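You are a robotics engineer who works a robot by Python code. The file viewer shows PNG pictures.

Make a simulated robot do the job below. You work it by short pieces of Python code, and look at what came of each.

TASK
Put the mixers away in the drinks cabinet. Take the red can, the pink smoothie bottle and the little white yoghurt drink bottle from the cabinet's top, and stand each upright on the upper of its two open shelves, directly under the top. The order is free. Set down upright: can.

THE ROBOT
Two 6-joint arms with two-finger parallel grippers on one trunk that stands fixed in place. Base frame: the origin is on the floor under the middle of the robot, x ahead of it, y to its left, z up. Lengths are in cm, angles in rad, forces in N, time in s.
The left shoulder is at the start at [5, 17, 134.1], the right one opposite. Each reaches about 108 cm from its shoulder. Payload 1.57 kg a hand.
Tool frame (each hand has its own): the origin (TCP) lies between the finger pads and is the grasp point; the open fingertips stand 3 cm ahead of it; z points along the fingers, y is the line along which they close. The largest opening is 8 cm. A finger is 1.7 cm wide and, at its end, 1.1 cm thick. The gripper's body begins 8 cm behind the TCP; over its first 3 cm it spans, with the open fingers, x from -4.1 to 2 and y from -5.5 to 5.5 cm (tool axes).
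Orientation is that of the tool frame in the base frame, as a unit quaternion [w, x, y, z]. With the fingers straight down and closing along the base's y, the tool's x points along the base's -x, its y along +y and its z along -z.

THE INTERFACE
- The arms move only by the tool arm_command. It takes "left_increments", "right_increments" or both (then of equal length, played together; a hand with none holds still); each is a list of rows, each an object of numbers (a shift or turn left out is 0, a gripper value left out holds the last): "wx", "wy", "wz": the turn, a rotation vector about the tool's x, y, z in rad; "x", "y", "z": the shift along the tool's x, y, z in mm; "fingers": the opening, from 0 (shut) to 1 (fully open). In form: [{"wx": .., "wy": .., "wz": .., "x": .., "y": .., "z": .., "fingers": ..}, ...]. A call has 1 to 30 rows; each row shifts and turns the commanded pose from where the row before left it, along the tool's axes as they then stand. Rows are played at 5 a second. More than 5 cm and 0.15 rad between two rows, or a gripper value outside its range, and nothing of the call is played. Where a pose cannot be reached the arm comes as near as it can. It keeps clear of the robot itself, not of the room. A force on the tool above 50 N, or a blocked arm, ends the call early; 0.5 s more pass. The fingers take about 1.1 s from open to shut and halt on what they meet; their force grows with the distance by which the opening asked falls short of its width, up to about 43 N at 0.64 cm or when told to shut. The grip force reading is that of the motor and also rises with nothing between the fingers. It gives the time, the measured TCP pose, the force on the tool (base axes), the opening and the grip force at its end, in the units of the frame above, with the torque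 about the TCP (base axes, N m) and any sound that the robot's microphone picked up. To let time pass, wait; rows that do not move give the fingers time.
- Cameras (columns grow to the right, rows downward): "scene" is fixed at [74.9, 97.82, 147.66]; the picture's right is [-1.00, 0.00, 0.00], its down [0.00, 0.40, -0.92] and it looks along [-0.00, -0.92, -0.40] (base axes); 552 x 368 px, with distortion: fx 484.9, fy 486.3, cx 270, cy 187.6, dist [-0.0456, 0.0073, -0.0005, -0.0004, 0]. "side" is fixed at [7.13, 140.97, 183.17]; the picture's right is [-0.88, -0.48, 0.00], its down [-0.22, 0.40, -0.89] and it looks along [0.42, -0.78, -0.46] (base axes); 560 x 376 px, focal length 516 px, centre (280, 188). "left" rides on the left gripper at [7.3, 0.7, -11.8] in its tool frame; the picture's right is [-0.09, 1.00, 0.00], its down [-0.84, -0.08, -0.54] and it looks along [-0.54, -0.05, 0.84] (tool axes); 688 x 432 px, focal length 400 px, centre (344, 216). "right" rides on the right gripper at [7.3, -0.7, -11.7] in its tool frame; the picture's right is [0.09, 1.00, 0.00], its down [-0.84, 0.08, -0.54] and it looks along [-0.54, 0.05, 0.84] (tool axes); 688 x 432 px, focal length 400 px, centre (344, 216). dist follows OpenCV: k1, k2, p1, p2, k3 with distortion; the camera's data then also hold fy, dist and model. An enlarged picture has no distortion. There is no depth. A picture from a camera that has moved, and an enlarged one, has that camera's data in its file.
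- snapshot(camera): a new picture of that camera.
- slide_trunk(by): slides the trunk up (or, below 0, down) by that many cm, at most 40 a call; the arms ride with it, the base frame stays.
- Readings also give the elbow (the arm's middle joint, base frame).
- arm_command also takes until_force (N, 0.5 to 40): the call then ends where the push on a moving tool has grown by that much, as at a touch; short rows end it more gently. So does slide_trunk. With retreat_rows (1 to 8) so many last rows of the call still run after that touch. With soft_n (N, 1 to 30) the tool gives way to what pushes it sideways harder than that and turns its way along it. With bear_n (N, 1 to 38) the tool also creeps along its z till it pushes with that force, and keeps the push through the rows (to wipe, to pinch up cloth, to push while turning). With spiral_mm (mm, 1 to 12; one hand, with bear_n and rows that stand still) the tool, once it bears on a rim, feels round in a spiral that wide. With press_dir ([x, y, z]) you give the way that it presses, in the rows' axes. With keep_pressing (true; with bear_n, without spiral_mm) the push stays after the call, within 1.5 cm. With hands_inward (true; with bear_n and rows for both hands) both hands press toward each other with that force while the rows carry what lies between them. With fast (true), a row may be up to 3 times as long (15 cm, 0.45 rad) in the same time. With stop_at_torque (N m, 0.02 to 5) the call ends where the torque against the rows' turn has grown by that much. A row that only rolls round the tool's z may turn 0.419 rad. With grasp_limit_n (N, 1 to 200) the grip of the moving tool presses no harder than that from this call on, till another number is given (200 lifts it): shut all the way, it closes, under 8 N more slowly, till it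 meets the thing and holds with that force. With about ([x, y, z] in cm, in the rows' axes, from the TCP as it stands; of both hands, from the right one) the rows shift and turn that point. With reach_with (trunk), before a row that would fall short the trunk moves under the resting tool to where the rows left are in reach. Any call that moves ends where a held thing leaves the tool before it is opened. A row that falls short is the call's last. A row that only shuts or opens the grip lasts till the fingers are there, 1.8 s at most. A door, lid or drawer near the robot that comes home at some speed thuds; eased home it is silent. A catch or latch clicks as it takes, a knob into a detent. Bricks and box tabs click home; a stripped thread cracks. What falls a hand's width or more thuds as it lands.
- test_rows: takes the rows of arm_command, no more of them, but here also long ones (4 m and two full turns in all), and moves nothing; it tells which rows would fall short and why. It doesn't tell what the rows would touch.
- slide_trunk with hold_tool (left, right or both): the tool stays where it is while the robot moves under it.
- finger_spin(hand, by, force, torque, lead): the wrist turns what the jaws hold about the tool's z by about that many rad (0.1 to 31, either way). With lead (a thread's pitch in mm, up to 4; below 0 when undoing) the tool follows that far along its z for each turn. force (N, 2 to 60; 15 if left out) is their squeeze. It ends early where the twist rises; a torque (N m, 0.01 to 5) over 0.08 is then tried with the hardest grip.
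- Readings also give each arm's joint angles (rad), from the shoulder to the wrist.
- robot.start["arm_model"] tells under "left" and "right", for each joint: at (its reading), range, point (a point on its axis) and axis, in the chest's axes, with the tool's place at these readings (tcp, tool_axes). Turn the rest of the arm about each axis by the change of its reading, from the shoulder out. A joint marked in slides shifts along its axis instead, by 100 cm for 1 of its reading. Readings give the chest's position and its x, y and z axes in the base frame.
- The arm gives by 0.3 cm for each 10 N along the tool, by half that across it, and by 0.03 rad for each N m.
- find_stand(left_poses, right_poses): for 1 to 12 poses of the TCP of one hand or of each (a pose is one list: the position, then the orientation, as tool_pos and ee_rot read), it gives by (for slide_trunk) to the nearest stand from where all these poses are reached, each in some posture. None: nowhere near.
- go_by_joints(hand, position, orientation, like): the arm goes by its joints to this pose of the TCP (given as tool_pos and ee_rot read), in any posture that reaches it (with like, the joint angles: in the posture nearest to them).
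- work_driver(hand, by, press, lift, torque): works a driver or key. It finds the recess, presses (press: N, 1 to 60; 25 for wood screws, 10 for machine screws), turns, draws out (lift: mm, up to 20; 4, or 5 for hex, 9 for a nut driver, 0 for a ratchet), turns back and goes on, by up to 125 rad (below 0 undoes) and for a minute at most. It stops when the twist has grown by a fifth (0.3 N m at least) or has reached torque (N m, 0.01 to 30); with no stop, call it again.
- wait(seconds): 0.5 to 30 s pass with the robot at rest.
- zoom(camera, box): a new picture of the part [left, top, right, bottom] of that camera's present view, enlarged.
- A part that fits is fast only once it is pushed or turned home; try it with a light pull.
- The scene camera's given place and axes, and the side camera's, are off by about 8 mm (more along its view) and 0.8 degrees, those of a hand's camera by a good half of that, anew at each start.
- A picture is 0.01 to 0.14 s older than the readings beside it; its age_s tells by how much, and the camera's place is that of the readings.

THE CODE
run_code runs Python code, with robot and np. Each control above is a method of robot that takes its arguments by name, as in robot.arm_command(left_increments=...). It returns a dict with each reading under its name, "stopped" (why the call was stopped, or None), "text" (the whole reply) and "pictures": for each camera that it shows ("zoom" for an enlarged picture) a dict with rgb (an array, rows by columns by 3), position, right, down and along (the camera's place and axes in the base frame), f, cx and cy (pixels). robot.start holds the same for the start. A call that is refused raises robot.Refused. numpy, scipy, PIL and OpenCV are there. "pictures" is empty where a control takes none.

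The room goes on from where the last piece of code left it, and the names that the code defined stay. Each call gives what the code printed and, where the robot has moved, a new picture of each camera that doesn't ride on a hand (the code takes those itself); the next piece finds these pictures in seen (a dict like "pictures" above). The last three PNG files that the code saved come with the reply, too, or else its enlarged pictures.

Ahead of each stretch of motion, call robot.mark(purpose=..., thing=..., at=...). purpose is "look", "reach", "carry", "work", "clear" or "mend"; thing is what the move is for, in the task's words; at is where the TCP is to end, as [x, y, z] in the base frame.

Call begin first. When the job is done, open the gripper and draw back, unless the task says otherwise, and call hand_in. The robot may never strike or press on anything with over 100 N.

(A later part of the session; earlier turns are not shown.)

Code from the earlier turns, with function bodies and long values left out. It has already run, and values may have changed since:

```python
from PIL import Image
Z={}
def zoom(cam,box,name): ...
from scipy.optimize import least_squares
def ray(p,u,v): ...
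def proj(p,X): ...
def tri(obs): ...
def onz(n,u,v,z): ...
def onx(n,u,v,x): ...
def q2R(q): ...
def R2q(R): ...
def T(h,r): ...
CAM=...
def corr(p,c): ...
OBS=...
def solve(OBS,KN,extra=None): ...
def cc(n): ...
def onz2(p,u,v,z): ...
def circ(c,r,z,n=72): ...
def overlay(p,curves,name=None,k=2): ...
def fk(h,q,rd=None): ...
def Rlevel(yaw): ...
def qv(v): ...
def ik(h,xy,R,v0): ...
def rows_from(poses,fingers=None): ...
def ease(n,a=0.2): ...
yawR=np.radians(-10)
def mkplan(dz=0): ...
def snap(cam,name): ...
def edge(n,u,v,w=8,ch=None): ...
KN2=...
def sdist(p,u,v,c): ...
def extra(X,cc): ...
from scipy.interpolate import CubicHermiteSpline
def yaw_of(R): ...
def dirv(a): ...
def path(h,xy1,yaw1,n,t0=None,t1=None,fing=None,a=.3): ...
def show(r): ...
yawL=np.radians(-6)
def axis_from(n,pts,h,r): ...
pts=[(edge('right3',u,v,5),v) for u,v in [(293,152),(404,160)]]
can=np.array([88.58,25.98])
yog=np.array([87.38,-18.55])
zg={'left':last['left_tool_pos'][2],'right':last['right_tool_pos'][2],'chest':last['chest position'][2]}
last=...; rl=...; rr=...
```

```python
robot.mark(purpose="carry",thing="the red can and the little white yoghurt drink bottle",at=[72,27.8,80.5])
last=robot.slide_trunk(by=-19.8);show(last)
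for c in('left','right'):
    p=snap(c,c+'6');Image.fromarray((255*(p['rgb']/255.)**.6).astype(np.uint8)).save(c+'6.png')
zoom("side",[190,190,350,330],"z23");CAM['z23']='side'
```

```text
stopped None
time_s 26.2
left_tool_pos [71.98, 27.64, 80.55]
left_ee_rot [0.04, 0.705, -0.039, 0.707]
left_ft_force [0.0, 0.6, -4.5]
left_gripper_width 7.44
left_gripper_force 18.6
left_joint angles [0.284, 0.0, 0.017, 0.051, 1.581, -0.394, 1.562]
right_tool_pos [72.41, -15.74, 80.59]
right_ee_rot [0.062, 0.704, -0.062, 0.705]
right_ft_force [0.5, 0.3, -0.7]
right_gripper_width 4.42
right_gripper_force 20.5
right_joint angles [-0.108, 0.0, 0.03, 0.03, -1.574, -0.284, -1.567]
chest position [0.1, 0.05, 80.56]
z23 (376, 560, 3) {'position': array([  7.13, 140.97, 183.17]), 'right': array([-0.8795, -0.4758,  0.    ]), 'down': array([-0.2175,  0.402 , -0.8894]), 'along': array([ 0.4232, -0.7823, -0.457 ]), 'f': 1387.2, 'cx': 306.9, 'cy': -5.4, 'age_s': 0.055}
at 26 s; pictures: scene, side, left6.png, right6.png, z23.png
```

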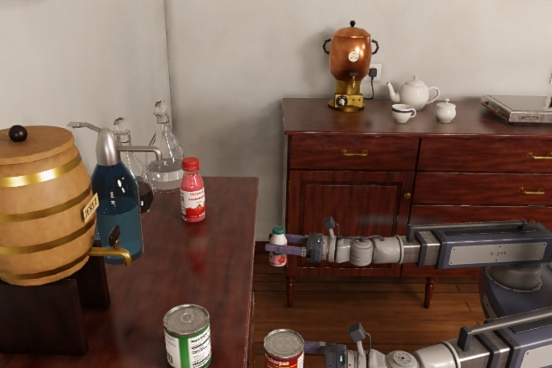

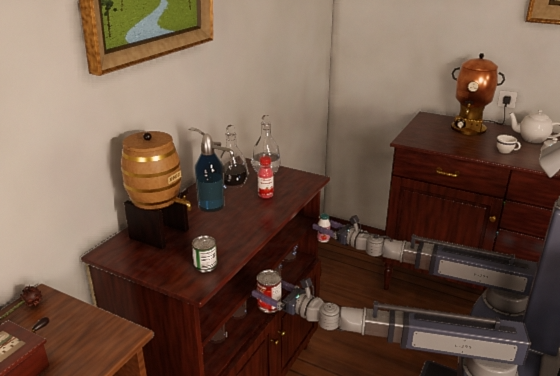

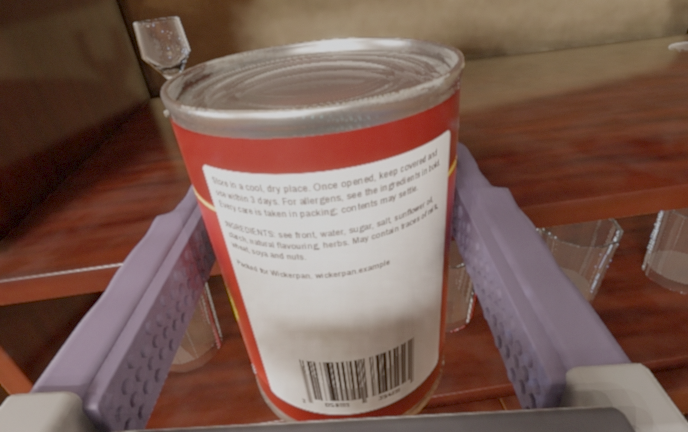

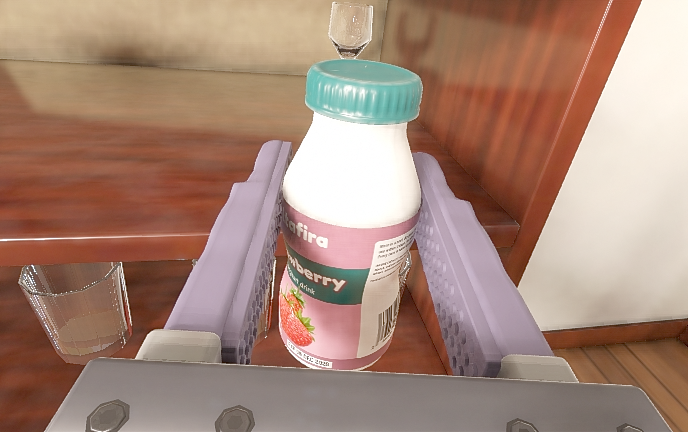

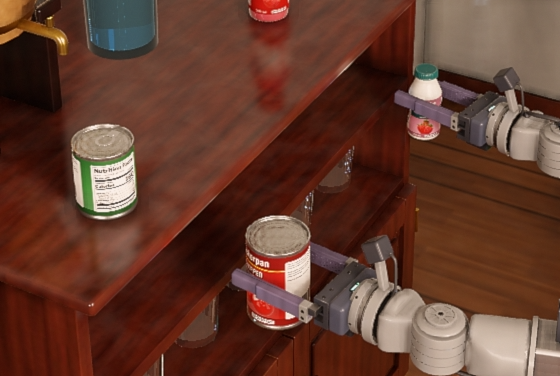

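```python
p=cc('right6');print('shelf corner',tri([('right6',519,227),('z14',256,215)]))
OBS['shelfR']=[('z15',318,153),('z14',256,215),('right6',519,227)]
C,X,s=solve(OBS,KN2,extra)
zs=72.5
for n,u,v in [('right6',0,240),('right6',200,233),('right6',519,227),('right6',350,105),('right6',100,63),('right6',0,60),('left6',0,280),('left6',680,190),('left6',600,200),('left6',180,115),('left6',683,48)]:
    print(n,u,v,onz2(cc(n),u,v,zs))
def rect(x0,x1,y0,y1,z): return np.array([[x0,y0,z],[x1,y0,z],[x1,y1,z],[x0,y1,z],[x0,y0,z]])
cv=[circ([88.5,26],3.7,zs),circ([88.5,-18.8],2.3,zs),circ([88.5,-7],2.8,zs),np.array([[82.1,y,zs] for y in np.linspace(-31,51,30)])]
ims=[]
for n in('left2','right2','left6','right6'):
    p=cc(n);p['rgb']=(255*(p['rgb']/255.)**.55).astype(np.uint8);ims.append(overlay(p,cv,k=1))
Image.fromarray(np.vstack([np.hstack(ims[:2]),np.hstack(ims[2:])])).save('o1.png')
```

```text
shelf corner (array([ 81.98, -31.27,  72.54]), [0.0, 0.0])
cost 24.78578410577376 94
scene [ 0.461 -0.205  1.026 -0.009 -0.004 -0.013]
side [-0.059 -0.115  0.752  0.     0.002  0.003]
left [ 0.449 -0.089  1.021 -0.004 -0.002 -0.004]
right [-0.22   0.328  0.376  0.004  0.002 -0.003]
red [ 84.18  29.07 102.84] [0.1 0.1 0.1]
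green [ 86.95  39.45 100.03] [0.1  0.07 0.08]
yog [ 87.4  -18.57 102.47] [0.15 0.05 0.07]
cornR [ 78.57 -34.55  91.47] [0.16 0.14 0.15]
cornL [78.52 54.06 91.47] [0.13 0.12 0.16]
knobL [77.99 12.18 42.73] [0.26 0.29 0.39]
knobR [78.15  6.84 42.73] [0.27 0.3  0.39]
smo [ 93.42  -8.03 106.99] [0.13 0.08 0.16]
shelfL [82.03 50.81 72.15] [0.19 0.16 0.23]
shelfR [ 82.34 -31.35  72.16] [0.22 0.18 0.21]
doorR [ 80.44 -32.19  51.89] [0.29 0.3  0.49]
red2 [ 88.49  26.01 102.84] [0.1  0.05 0.1 ]
right6 0 240 [81.7  1.2 72.5]
right6 200 233 [81.93 -9.23 72.5 ]
right6 519 227 [ 81.76 -30.8   72.5 ]
right6 350 105 [108.19 -23.6   72.5 ]
right6 100 63 [121.99   8.07  72.5 ]
right6 0 60 [120.73  19.14  72.5 ]
left6 0 280 [82.3  48.61 72.5 ]
left6 680 190 [82.    4.49 72.5 ]
left6 600 200 [82.1   9.92 72.5 ]
left6 180 115 [113.16  44.78  72.5 ]
left6 683 48 [115.92 -24.77  72.5 ]
at 26 s; pictures: o1.png
```

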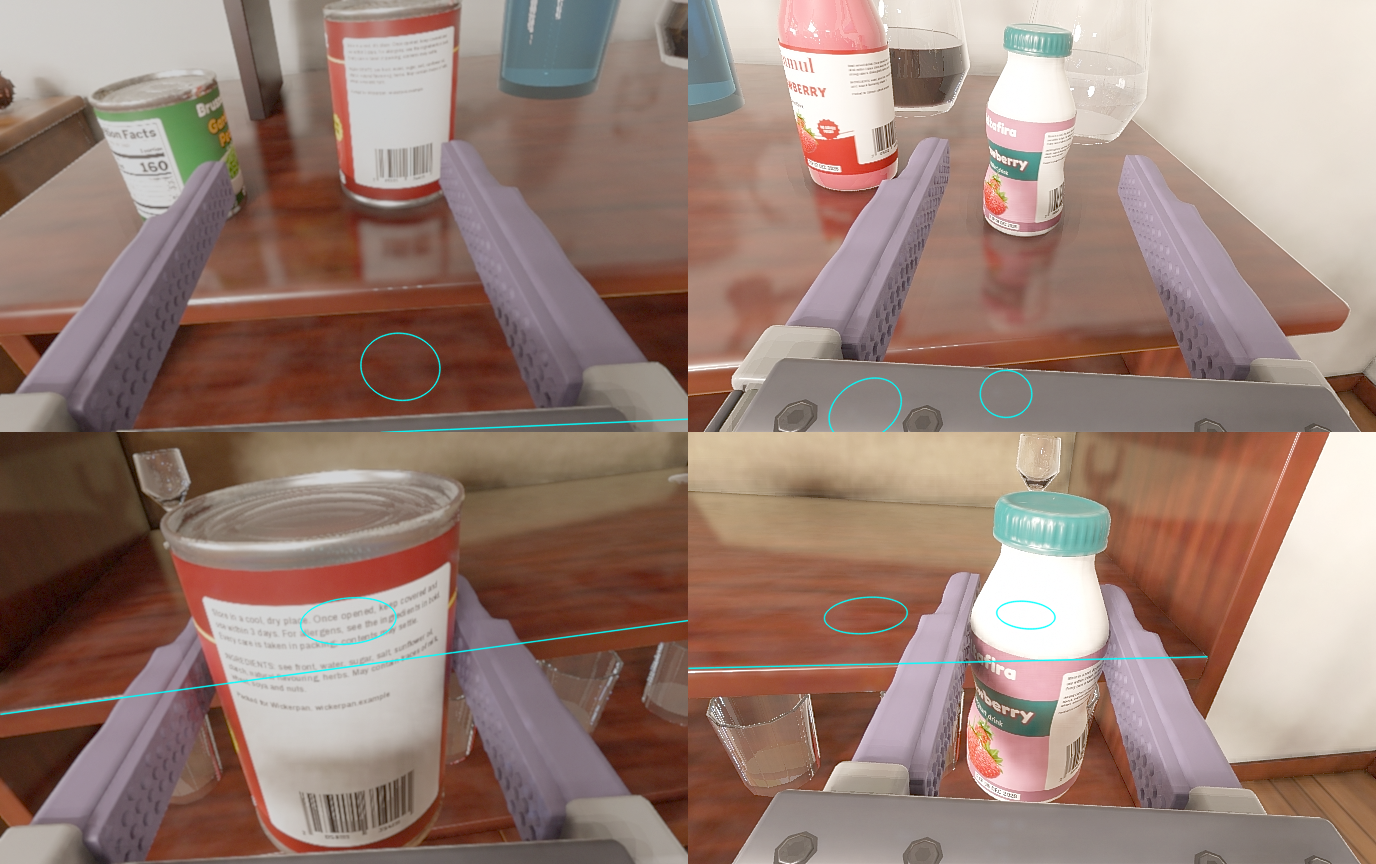

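```python
plL=np.array([88.6,25.9]);plR=np.array([88.5,-18.7])
rl=path('left',plL,yawL,14);rr=path('right',plR,yawR,14)
t=robot.test_rows(left_increments=rl,right_increments=rr)['text'];print(t)
if 'every row' in t:
    robot.mark(purpose="carry",thing="the red can and the little white yoghurt drink bottle",at=[88.6,25.9,78.6])
    last=robot.arm_command(left_increments=rl,right_increments=rr);show(last)
def snapb(c,n):
    p=snap(c,n);Image.fromarray((255*(p['rgb']/255.)**.65).astype(np.uint8)).save(n+'.png')
snapb('left','left7');snapb('right','right7')
```

```text
every row is in reach
stopped None
time_s 29.7
left_tool_pos [88.52, 26.05, 80.55]
left_ee_rot [0.037, 0.705, -0.035, 0.708]
left_ft_force [1.2, -0.5, -3.4]
left_gripper_width 7.44
left_gripper_force 18.4
left_joint angles [0.182, 0.0, 0.098, 0.129, 1.59, -0.283, 1.555]
right_tool_pos [88.5, -18.92, 80.43]
right_ee_rot [0.062, 0.704, -0.061, 0.705]
right_ft_force [0.8, 0.4, 0.4]
right_gripper_width 4.42
right_gripper_force 20.6
right_joint angles [-0.031, 0.0, 0.108, 0.108, -1.581, -0.208, -1.562]
chest position [0.15, 0.04, 80.56]
at 30 s; pictures: scene, side, left7.png, right7.png
```

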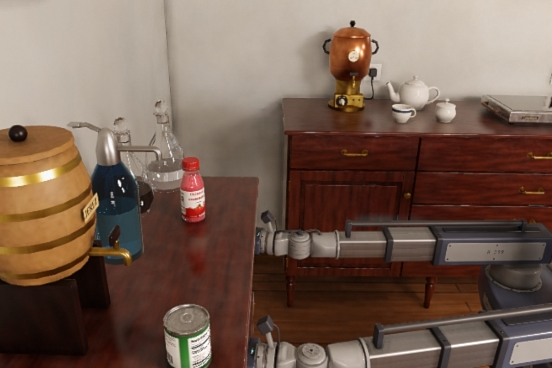

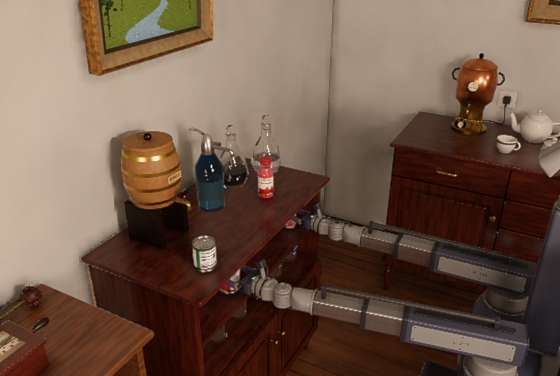

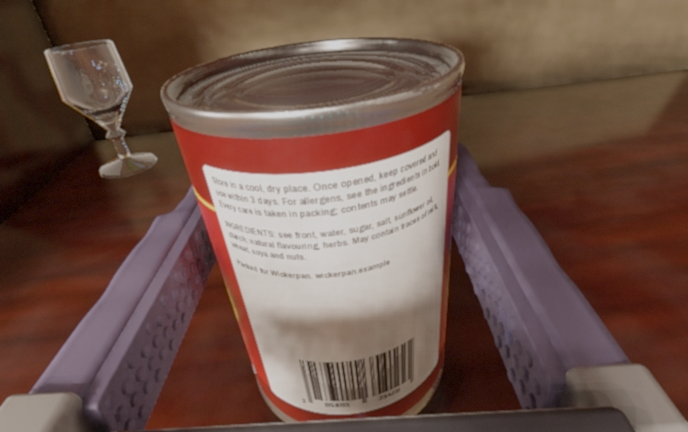

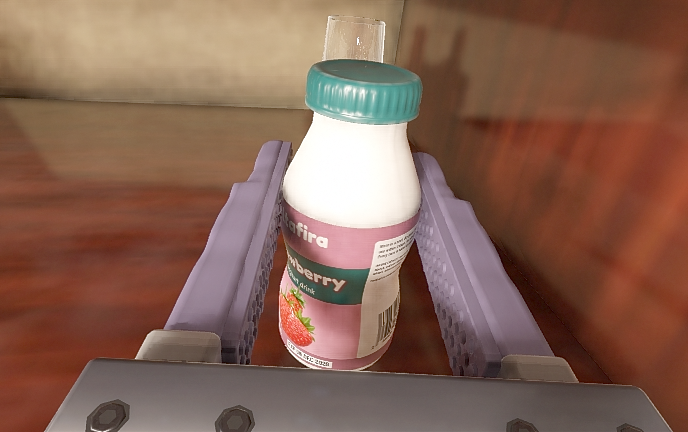

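```python
robot.mark(purpose="carry",thing="the red can and the little white yoghurt drink bottle",at=[88.6,26.0,78.6])
last=robot.slide_trunk(by=-2.6,until_force=4);show(last)
last=robot.wait(seconds=0.5);show(last)
snapb('left','left8');snapb('right','right8')
```

```text
stopped the force on the tool changed by as much as was asked; the commanded pose is now the measured one
time_s 31.4
left_tool_pos [88.34, 26.07, 79.41]
left_ee_rot [0.035, 0.705, -0.034, 0.708]
left_ft_force [-0.1, 0.8, -4.4]
left_gripper_width 7.44
left_gripper_force 18.9
left_joint angles [0.183, 0.0, 0.096, 0.129, 1.592, -0.283, 1.552]
right_tool_pos [88.4, -18.77, 79.27]
right_ee_rot [0.063, 0.705, -0.061, 0.704]
right_ft_force [-0.5, 0.1, -1.3]
right_gripper_width 4.42
right_gripper_force 20.8
right_joint angles [-0.033, 0.0, 0.108, 0.108, -1.574, -0.209, -1.567]
chest position [0.19, -0.03, 79.29]
stopped None
time_s 31.9
left_tool_pos [88.36, 26.07, 79.43]
left_ee_rot [0.036, 0.705, -0.035, 0.708]
left_ft_force [-0.3, 0.2, -4.6]
left_gripper_width 7.44
left_gripper_force 21.7
left_joint angles [0.183, 0.0, 0.098, 0.129, 1.593, -0.283, 1.55]
right_tool_pos [88.4, -18.79, 79.28]
right_ee_rot [0.063, 0.705, -0.062, 0.704]
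right_ft_force [-0.3, 0.2, -0.8]
right_gripper_width 4.42
right_gripper_force 20.5
right_joint angles [-0.033, 0.0, 0.108, 0.108, -1.574, -0.209, -1.569]
chest position [0.18, -0.03, 79.31]
at 32 s; pictures: scene, side, left8.png, right8.png
```

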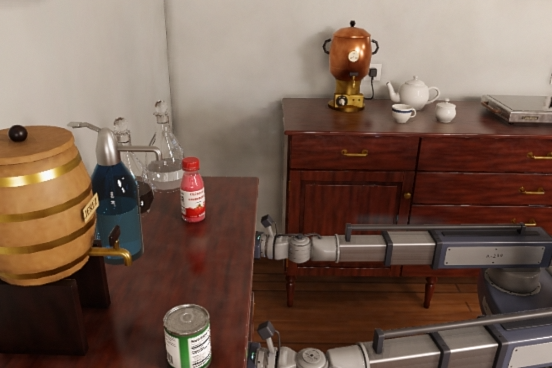

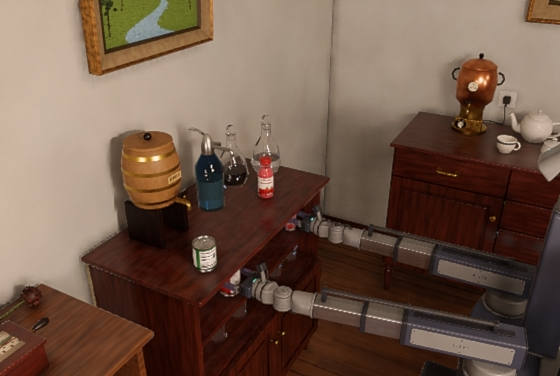

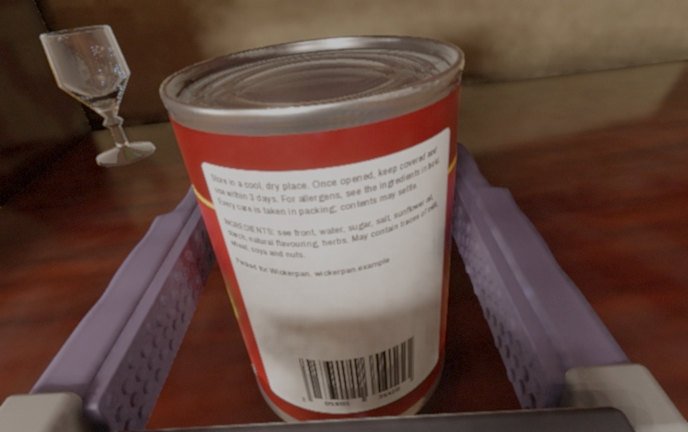

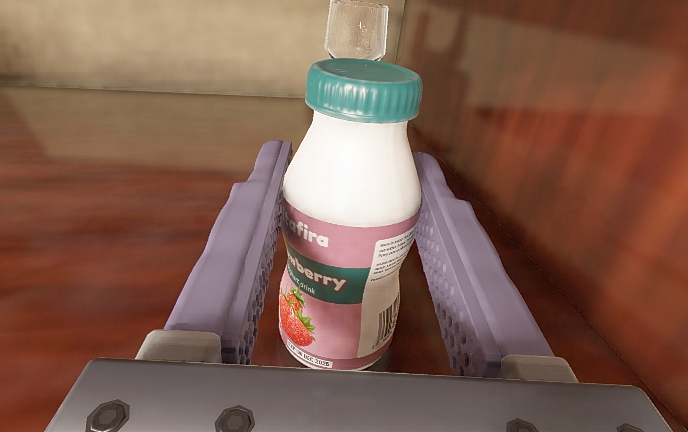

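```python
last=robot.slide_trunk(by=-0.2);show(last)
```

```text
stopped None
time_s 32.6
left_tool_pos [88.47, 26.21, 79.31]
left_ee_rot [0.036, 0.706, -0.037, 0.706]
left_ft_force [0.1, 0.2, -3.2]
left_gripper_width 7.44
left_gripper_force 21.6
left_joint angles [0.183, 0.0, 0.098, 0.129, 1.571, -0.283, 1.571]
right_tool_pos [88.37, -18.79, 79.25]
right_ee_rot [0.062, 0.705, -0.062, 0.703]
right_ft_force [0.5, 0.0, 1.8]
right_gripper_width 4.42
right_gripper_force 20.3
right_joint angles [-0.033, 0.0, 0.108, 0.108, -1.557, -0.209, -1.585]
chest position [0.16, -0.03, 79.33]
at 33 s; pictures: scene, side
```

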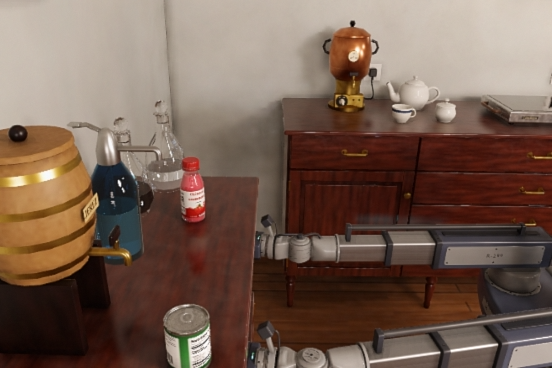

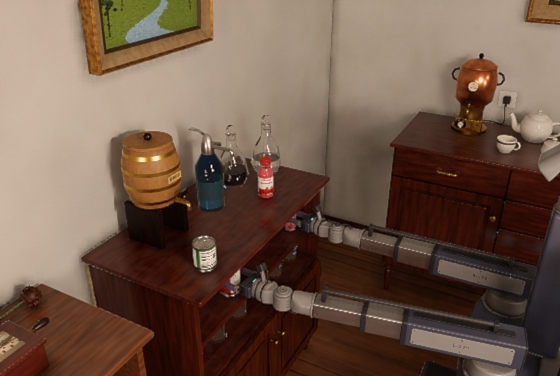

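```python
w=robot.wait(seconds=0.5);print(w['left_ft_force'],w['right_ft_force'])
zplace=w['right_tool_pos'][2];print('drop from top to shelf',zg['right']-zplace)
robot.mark(purpose="clear",thing="the red can and the little white yoghurt drink bottle",at=[70,28.1,79.3])
last=robot.arm_command(left_increments=[{'fingers':1.0}],right_increments=[{'fingers':0.9}]);show(last)
snapb('left','left9');snapb('right','right9')
```

```text
[0.5, 0.3, -4.7] [1.3, -0.7, 3.8]
drop from top to shelf 19.040000000000006
stopped None
time_s 34.8
left_tool_pos [88.52, 26.2, 79.27]
left_ee_rot [0.037, 0.705, -0.036, 0.707]
left_ft_force [0.2, 0.3, 1.4]
left_gripper_width 8.0
left_gripper_force 0.0
left_joint angles [0.183, 0.0, 0.098, 0.129, 1.583, -0.283, 1.56]
right_tool_pos [88.39, -18.78, 79.12]
right_ee_rot [0.063, 0.706, -0.064, 0.703]
right_ft_force [-0.7, 0.7, 0.3]
right_gripper_width 7.14
right_gripper_force 0.1
right_joint angles [-0.035, 0.0, 0.108, 0.108, -1.552, -0.213, -1.588]
chest position [0.03, -0.04, 79.12]
at 35 s; pictures: scene, side, left9.png, right9.png
```

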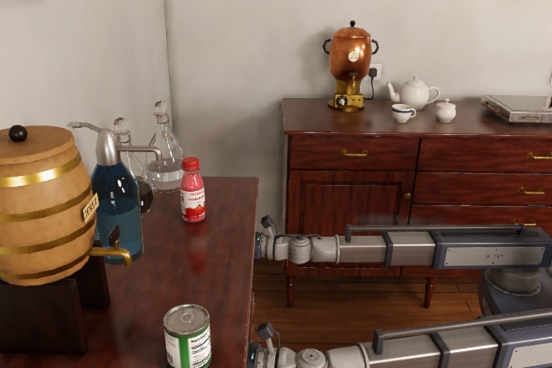

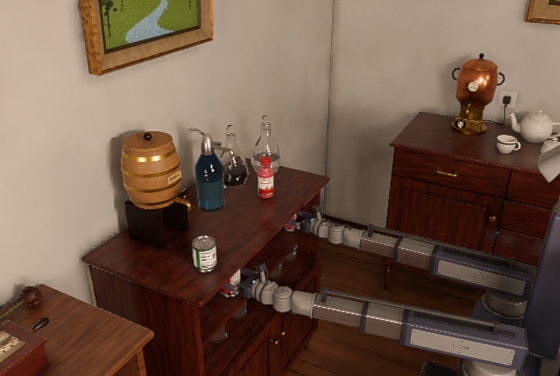

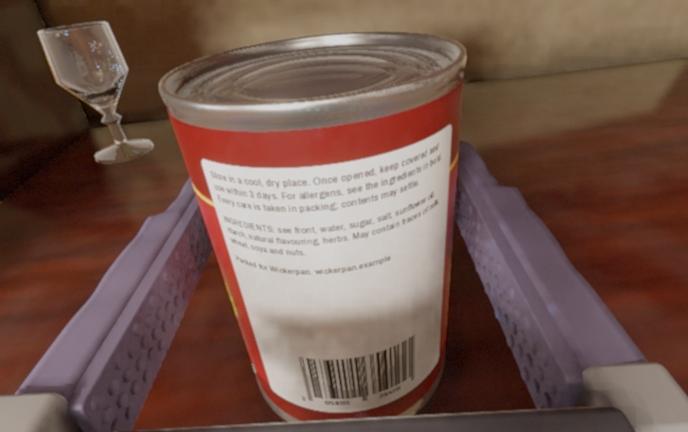

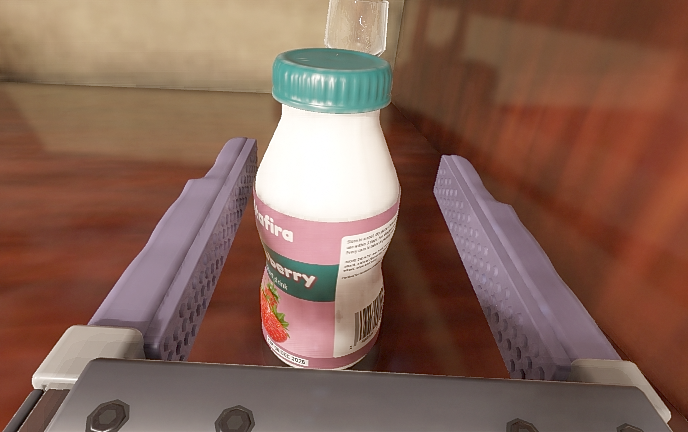

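```python
last=robot.wait(seconds=0.5);show(last)
snapb('left','left10');snapb('right','right10')
print(np.abs(Z['right10']['rgb'].astype(float)-Z['right9']['rgb']).mean())
```

```text
stopped None
time_s 35.6
left_tool_pos [88.52, 26.19, 79.28]
left_ee_rot [0.036, 0.705, -0.035, 0.707]
left_ft_force [-0.3, 0.0, 0.1]
left_gripper_width 8.0
left_gripper_force 0.0
left_joint angles [0.183, 0.0, 0.098, 0.129, 1.583, -0.283, 1.562]
right_tool_pos [88.39, -18.78, 79.13]
right_ee_rot [0.063, 0.706, -0.064, 0.703]
right_ft_force [-0.8, -0.2, -0.6]
right_gripper_width 7.14
right_gripper_force 0.1
right_joint angles [-0.035, 0.0, 0.108, 0.108, -1.552, -0.213, -1.588]
chest position [0.03, -0.04, 79.13]
7.553671403962102
at 36 s; pictures: scene, side, left10.png, right10.png
```

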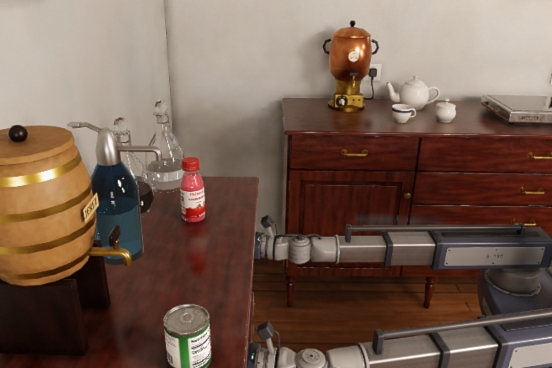

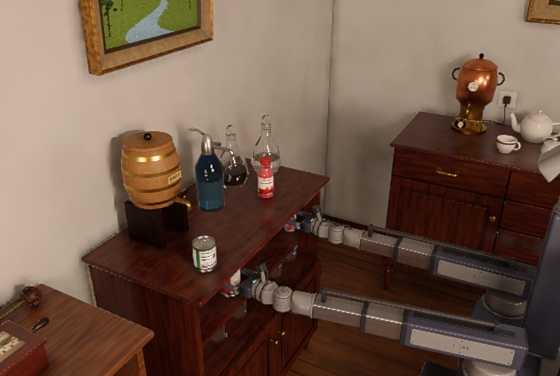

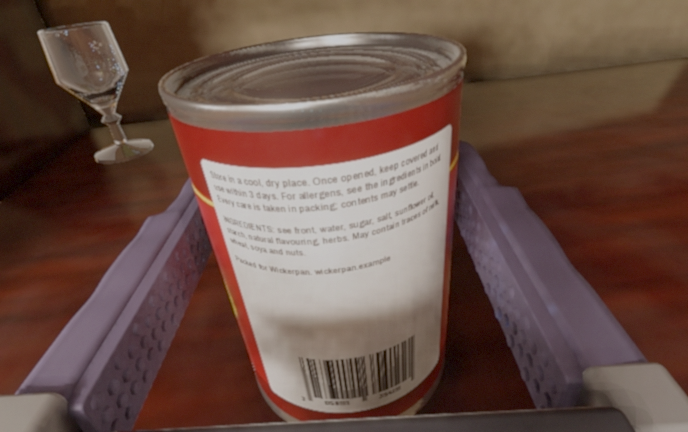

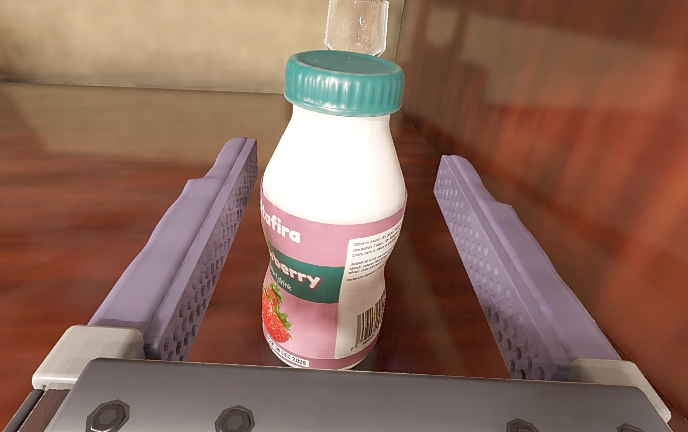

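```python
last=robot.wait(seconds=0.8);snapb('right','right11')
def capx(n):
    im=Z[n]['rgb'].astype(int)[40:125,250:450];m=(im[...,1]-im[...,0]>25);return np.nonzero(m)[1].mean()+250
print([round(capx(n),1) for n in('right9','right10','right11')])
def path2(h,pts,yaw1,n,fing=None,a=.3):
    # smooth curve through xy points (dense polyline), eased by arc length
    p0,R0=T(h,last);y0=yaw_of(R0);pts=np.array(pts,float)
    d=np.r_[0,np.cumsum(np.linalg.norm(np.diff(pts,axis=0),axis=1))];d/=d[-1]
    poses=[(np.r_[np.interp(s_,d,pts[:,0]),np.interp(s_,d,pts[:,1]),p0[2]],Rlevel(y0+(yaw1-y0)*s_)) for s_ in ease(n,a)]
    f=None
    if fing is not None: f=np.linspace(last[h+'_gripper_width']/8,fing,n+1)[1:].clip(0,1)
    return rows_from(poses,f)
def herm(a,b,t0,t1,k=1.,n=30):
    a=np.array(a,float);b=np.array(b,float);L=np.linalg.norm(b-a)*k
    return CubicHermiteSpline([0,1],[a,b],[np.array(t0)*L,np.array(t1)*L])(np.linspace(0,1,n))
smo=X['smo'][:2].copy();yawS=np.radians(-6)
pr,Rr=T('right',last);pl,Rl=T('left',last)
a=pr[:2];side=np.array([-np.sin(yawR),np.cos(yawR)])
b=a-6.5*dirv(yawR)+0.4*side;e=smo-21.2*dirv(yawS)
pts=np.vstack([[a],herm(b,e,(b-a)/np.linalg.norm(b-a),dirv(np.radians(115)))])
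rr=path2('right',pts,yawS,16)
rl=path('left',pl[:2]-18*dirv(yaw_of(Rl)),yaw_of(Rl),16)
t=robot.test_rows(left_increments=rl,right_increments=rr)['text'];print(t,e)
if 'every row' in t and abs(capx('right11')-capx('right10'))<8:
    robot.mark(purpose="clear",thing="the red can and the little white yoghurt drink bottle",at=[float(e[0]),float(e[1]),79.1])
    last=robot.arm_command(left_increments=rl,right_increments=rr);show(last)
    snapb('left','left12');snapb('right','right12')
```

```text
[np.float64(331.7), np.float64(343.5), np.float64(342.7)]
every row is in reach [72.33497469 -5.81630285]
stopped None
time_s 40.7
left_tool_pos [70.53, 27.99, 79.27]
left_ee_rot [0.035, 0.706, -0.034, 0.707]
left_ft_force [-0.9, 0.3, -0.1]
left_gripper_width 8.0
left_gripper_force 0.0
left_joint angles [0.293, 0.0, 0.012, 0.044, 1.578, -0.393, 1.566]
right_tool_pos [72.53, -5.93, 79.05]
right_ee_rot [0.039, 0.707, -0.038, 0.705]
right_ft_force [-0.8, 0.0, -1.1]
right_gripper_width 7.14
right_gripper_force 0.1
right_joint angles [-0.286, 0.0, 0.037, 0.037, -1.564, -0.396, -1.58]
chest position [0.0, -0.02, 79.13]
at 41 s; pictures: scene, side, right11.png, left12.png, right12.png
```

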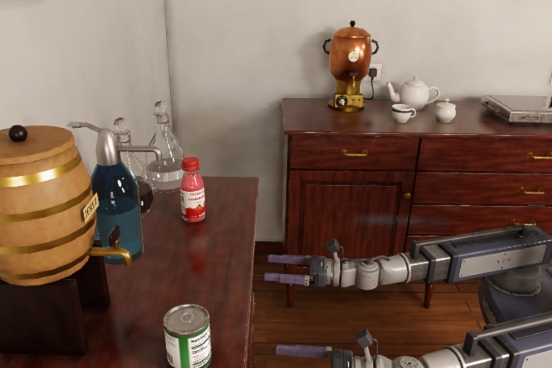

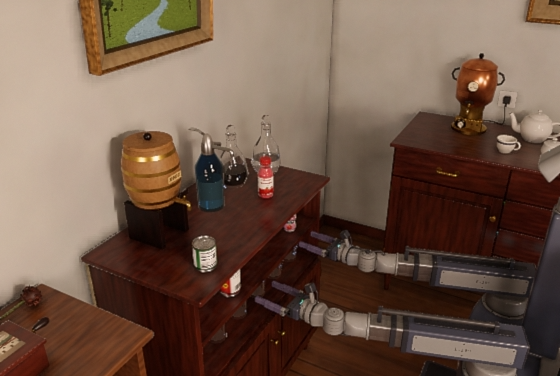

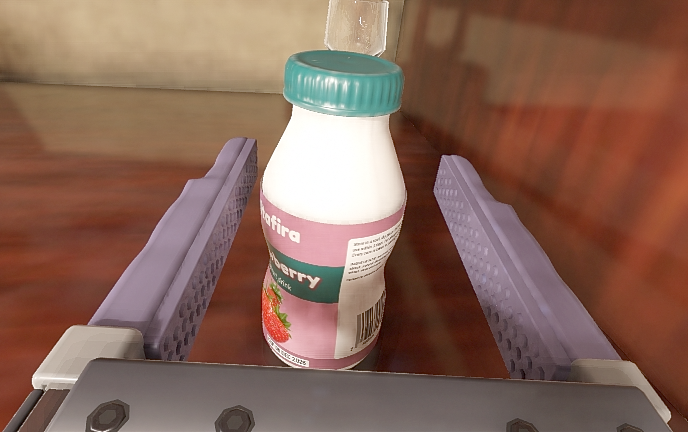

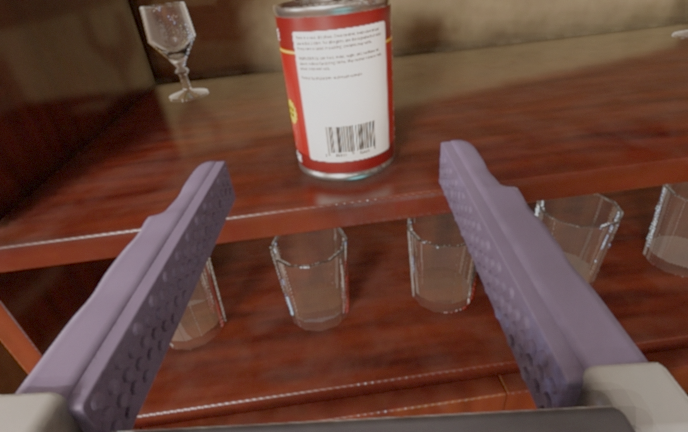

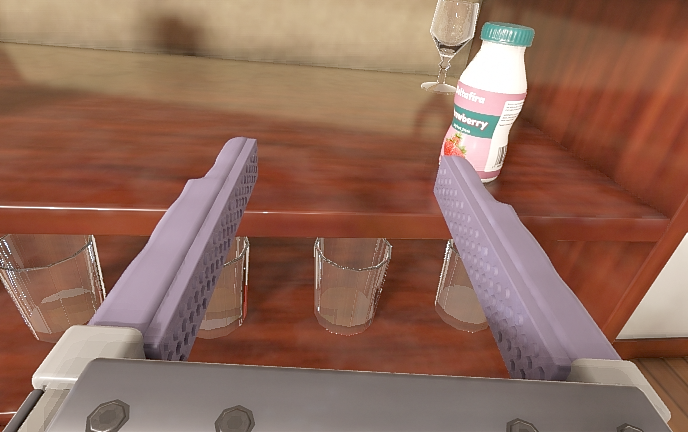

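```python
robot.mark(purpose="reach",thing="the pink smoothie bottle",at=[72.5,-5.9,98.3])
last=robot.slide_trunk(by=5.6);show(last)
snapb('left','left13');snapb('right','right13')
```

```text
stopped None
time_s 41.9
left_tool_pos [70.6, 28.0, 84.81]
left_ee_rot [0.036, 0.705, -0.034, 0.708]
left_ft_force [0.2, -0.3, -0.4]
left_gripper_width 8.0
left_gripper_force 0.1
left_joint angles [0.293, 0.0, 0.012, 0.044, 1.585, -0.393, 1.56]
right_tool_pos [72.44, -6.0, 84.61]
right_ee_rot [0.04, 0.706, -0.037, 0.706]
right_ft_force [-0.5, -0.5, 0.3]
right_gripper_width 7.14
right_gripper_force 0.1
right_joint angles [-0.286, 0.0, 0.037, 0.037, -1.571, -0.394, -1.574]
chest position [-0.04, 0.02, 84.68]
at 42 s; pictures: scene, side, left13.png, right13.png
```

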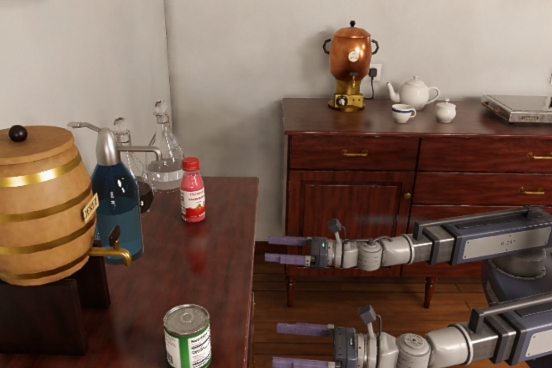

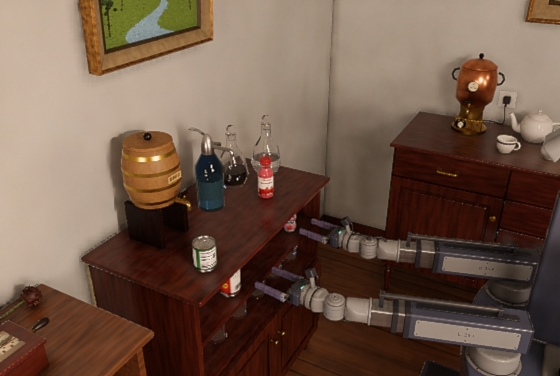

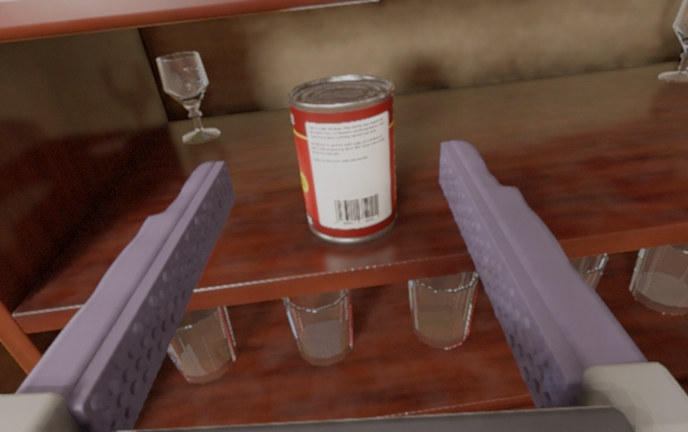

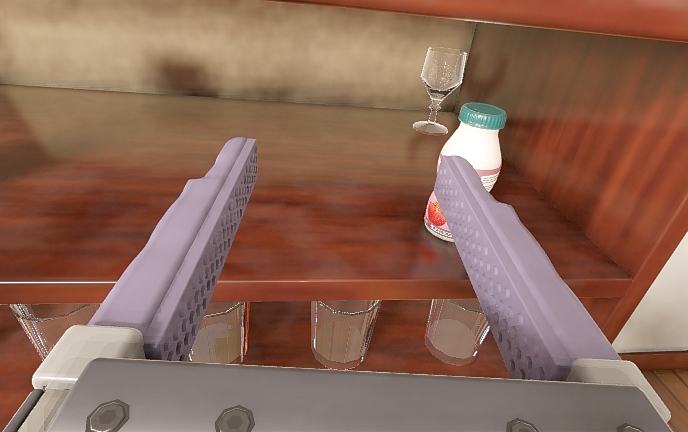

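```python
def onx2(p,u,v,x):
    o,d=ray(p,u,v);return (o+d*(x-o[0])/d[0]).round(2)
def vedge(n,u,v,w=8):
    im=Z[n]['rgb'].astype(float);col=im[max(v-w,0):v+w+1,u-2:u+3].mean(1)
    g=np.linalg.norm(np.diff(col,axis=0),axis=1);return max(v-w,0)+.5+g.argmax()
for n,u,v in [('right13',400,13),('right13',480,21),('right13',600,33),('left13',100,32),('left13',200,21),('left13',300,10)]:
    ve=vedge(n,u,v,6);print('under',n,u,ve,onx2(cc(n),u,ve,78.4))
print('shelf edge',tri([('right13',633,278),('right12',671,218),('right6',519,227)]))
for n,u,v in [('right13',60,283),('right13',300,282),('left13',300,272),('left13',60,310),('right12',80,208),('right12',300,212),('left12',300,208)]: print(n,onx2(cc(n),u,v,82.1))
last=robot.slide_trunk(by=13.65);show(last)
snap('right','right14');
zoom("scene",[140,140,280,240],"z24");CAM['z24']='scene'
```

```text
under right13 400 12.5 [78.4  -8.05 90.04]
under right13 480 21.5 [ 78.4  -11.46  90.01]
under right13 600 33.5 [ 78.4  -16.99  90.01]
under left13 100 31.5 [78.4  36.41 89.95]
under left13 200 20.5 [78.4  32.33 89.96]
under left13 300 9.5 [78.4  28.18 89.98]
shelf edge (array([ 81.61, -30.85,  73.14]), [0.12, 0.16, 0.27])
right13 [82.1  10.65 72.2 ]
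right13 [82.1  -4.84 72.29]
left13 [82.1  30.66 72.94]
left13 [82.1  48.   72.28]
right12 [82.1   7.87 72.52]
right12 [82.1  -4.71 72.6 ]
left12 [82.1  30.05 72.77]
stopped None
time_s 44.0
left_tool_pos [70.59, 27.97, 98.31]
left_ee_rot [0.037, 0.705, -0.034, 0.708]
left_ft_force [0.2, -0.3, 0.2]
left_gripper_width 8.0
left_gripper_force 0.1
left_joint angles [0.293, 0.0, 0.014, 0.044, 1.58, -0.393, 1.564]
right_tool_pos [72.51, -5.9, 98.22]
right_ee_rot [0.04, 0.707, -0.037, 0.705]
right_ft_force [-0.4, 0.8, 0.1]
right_gripper_width 7.14
right_gripper_force 0.0
right_joint angles [-0.286, 0.0, 0.038, 0.038, -1.567, -0.394, -1.578]
chest position [0.09, -0.07, 98.32]
z24 (372, 552, 3) {'position': array([ 74.9 ,  97.82, 147.66]), 'right': array([-1.e+00,  2.e-04,  0.e+00]), 'down': array([ 1.000e-04,  4.023e-01, -9.155e-01]), 'along': array([-2.000e-04, -9.155e-01, -4.023e-01]), 'f': 1804.0, 'cx': 499.9, 'cy': 177.1, 'age_s': 0.095}
at 44 s; pictures: scene, side, right14.png, z24.png
```

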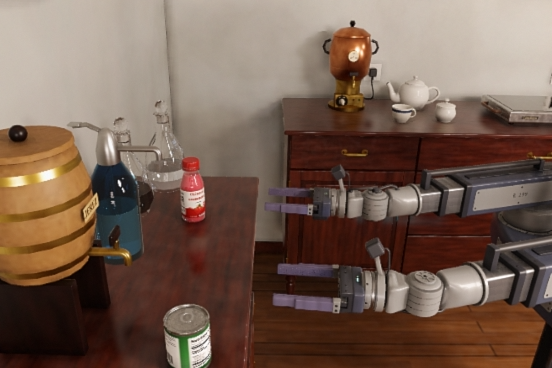

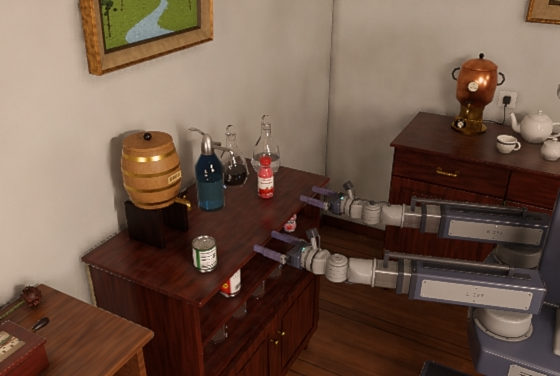

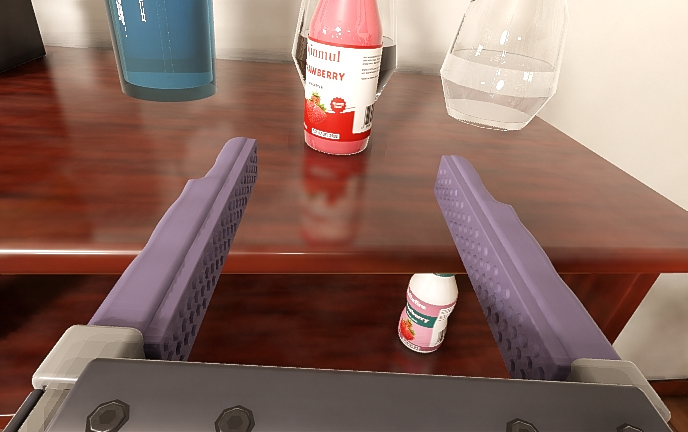

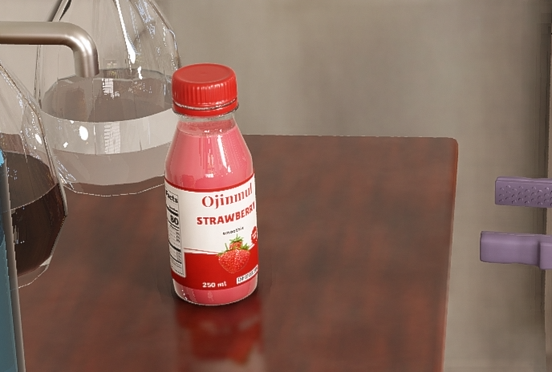

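```python
def darkedge(n,u,v,w=5): return edge(n,u,v,w)
pts=[(edge('right14',305,120,4),120),(edge('right14',373,120,4),120),(edge('right14',304,135,4),135),(edge('right14',371,135,4),135)];print(pts)
p=cc('right14');print([round(sdist(p,u,v,smo),2) for u,v in pts])
e=smo-6.5*dirv(yawS)
rr=path('right',e,yawS,10)
t=robot.test_rows(right_increments=rr)['text'];print(t)
if 'every row' in t:
    robot.mark(purpose="reach",thing="the pink smoothie bottle",at=[93.4,-8.0,98.3])
    last=robot.arm_command(right_increments=rr);show(last)
    snap('right','right15')
    overlay(cc('right15'),[circ(smo,2.82,z) for z in (93.2,98.3,100)],'o1.png')
```

```text
[(303.9, 120), (369.9, 120), (304.6, 135), (368.3, 135)]
[np.float64(-2.9), np.float64(2.6), np.float64(-2.78), np.float64(2.64)]
every row is in reach
stopped None
time_s 46.4
left_tool_pos [70.61, 27.97, 98.32]
left_ee_rot [0.036, 0.705, -0.034, 0.708]
left_ft_force [-0.2, -0.8, -0.3]
left_gripper_width 8.0
left_gripper_force 0.1
left_joint angles [0.293, 0.0, 0.014, 0.044, 1.581, -0.393, 1.564]
right_tool_pos [86.83, -7.3, 98.37]
right_ee_rot [0.037, 0.706, -0.032, 0.707]
right_ft_force [-0.3, 0.2, -1.0]
right_gripper_width 7.14
right_gripper_force 0.1
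right_joint angles [-0.195, 0.0, 0.106, 0.106, -1.574, -0.297, -1.571]
chest position [0.1, -0.07, 98.32]
at 46 s; pictures: scene, side, right15.png, o1.png
```

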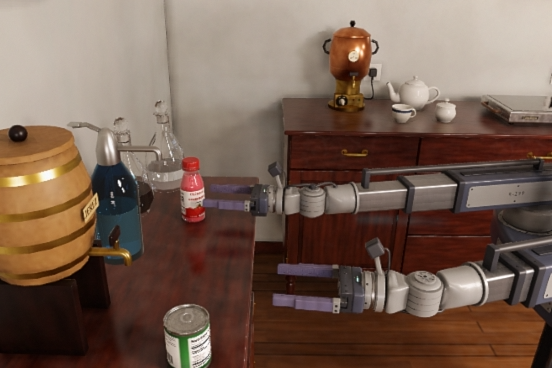

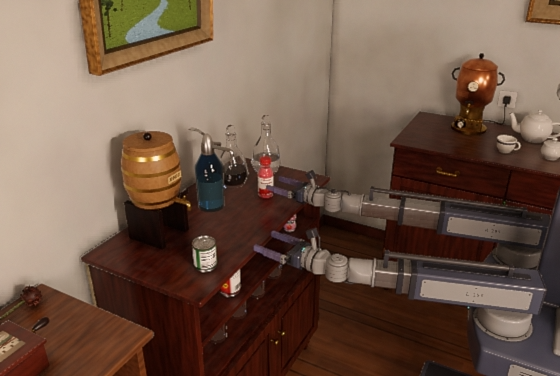

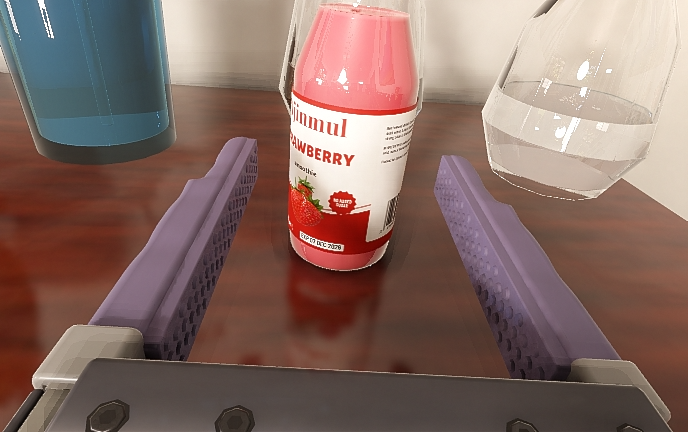

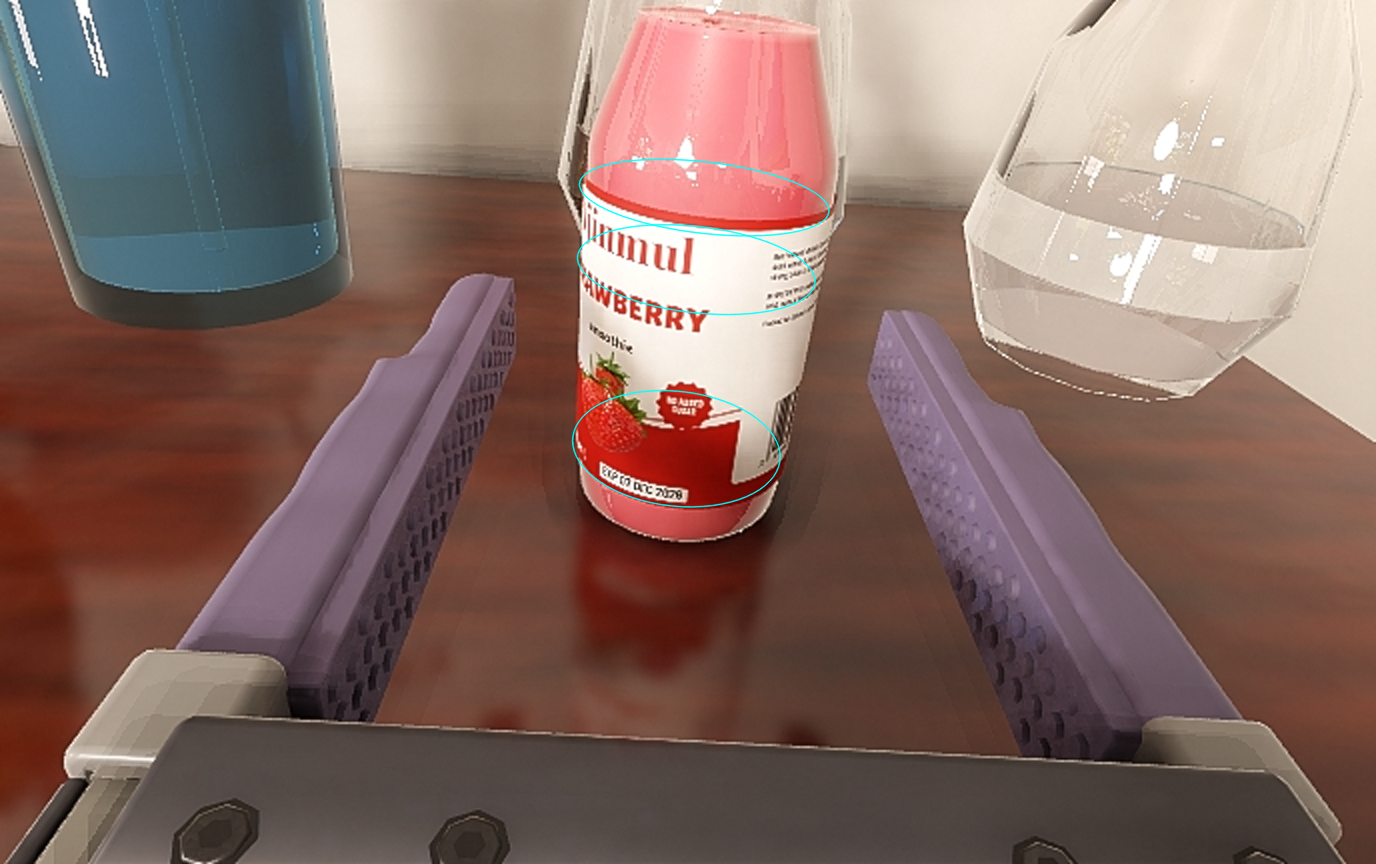

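```python
smo=np.array([93.35,-8.12]);yS=yaw_of(T('right',last)[1])
rr=path('right',smo,yS,7)
robot.mark(purpose="reach",thing="the pink smoothie bottle",at=[93.35,-8.1,98.3])
last=robot.arm_command(right_increments=rr,until_force=6);show(last)
if not last['stopped']:
    last=robot.arm_command(right_increments=[{'fingers':0}],grasp_limit_n=22);show(last)
zg2=last['right_tool_pos'][2]
snap('right','right16');
```

```text
stopped None
time_s 49.6
left_tool_pos [70.61, 27.97, 98.31]
left_ee_rot [0.036, 0.705, -0.034, 0.708]
left_ft_force [0.5, 0.6, -0.5]
left_gripper_width 8.0
left_gripper_force 0.1
left_joint angles [0.293, 0.0, 0.014, 0.044, 1.581, -0.393, 1.564]
right_tool_pos [93.49, -8.13, 98.45]
right_ee_rot [0.036, 0.707, -0.033, 0.706]
right_ft_force [-0.4, 0.9, -0.1]
right_gripper_width 7.14
right_gripper_force 0.1
right_joint angles [-0.164, 0.0, 0.138, 0.138, -1.571, -0.265, -1.574]
chest position [0.11, -0.07, 98.32]
stopped None
time_s 51.1
left_tool_pos [70.61, 27.96, 98.32]
left_ee_rot [0.035, 0.705, -0.034, 0.707]
left_ft_force [-0.5, 0.9, 0.6]
left_gripper_width 8.0
left_gripper_force 0.1
left_joint angles [0.293, 0.0, 0.014, 0.044, 1.581, -0.393, 1.564]
right_tool_pos [93.48, -8.14, 98.43]
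right_ee_rot [0.035, 0.706, -0.034, 0.706]
right_ft_force [-0.5, -0.1, 1.6]
right_gripper_width 5.4
right_gripper_force 21.5
right_joint angles [-0.164, 0.0, 0.136, 0.136, -1.566, -0.264, -1.578]
chest position [0.1, -0.07, 98.32]
at 51 s; pictures: scene, side, right16.png
```

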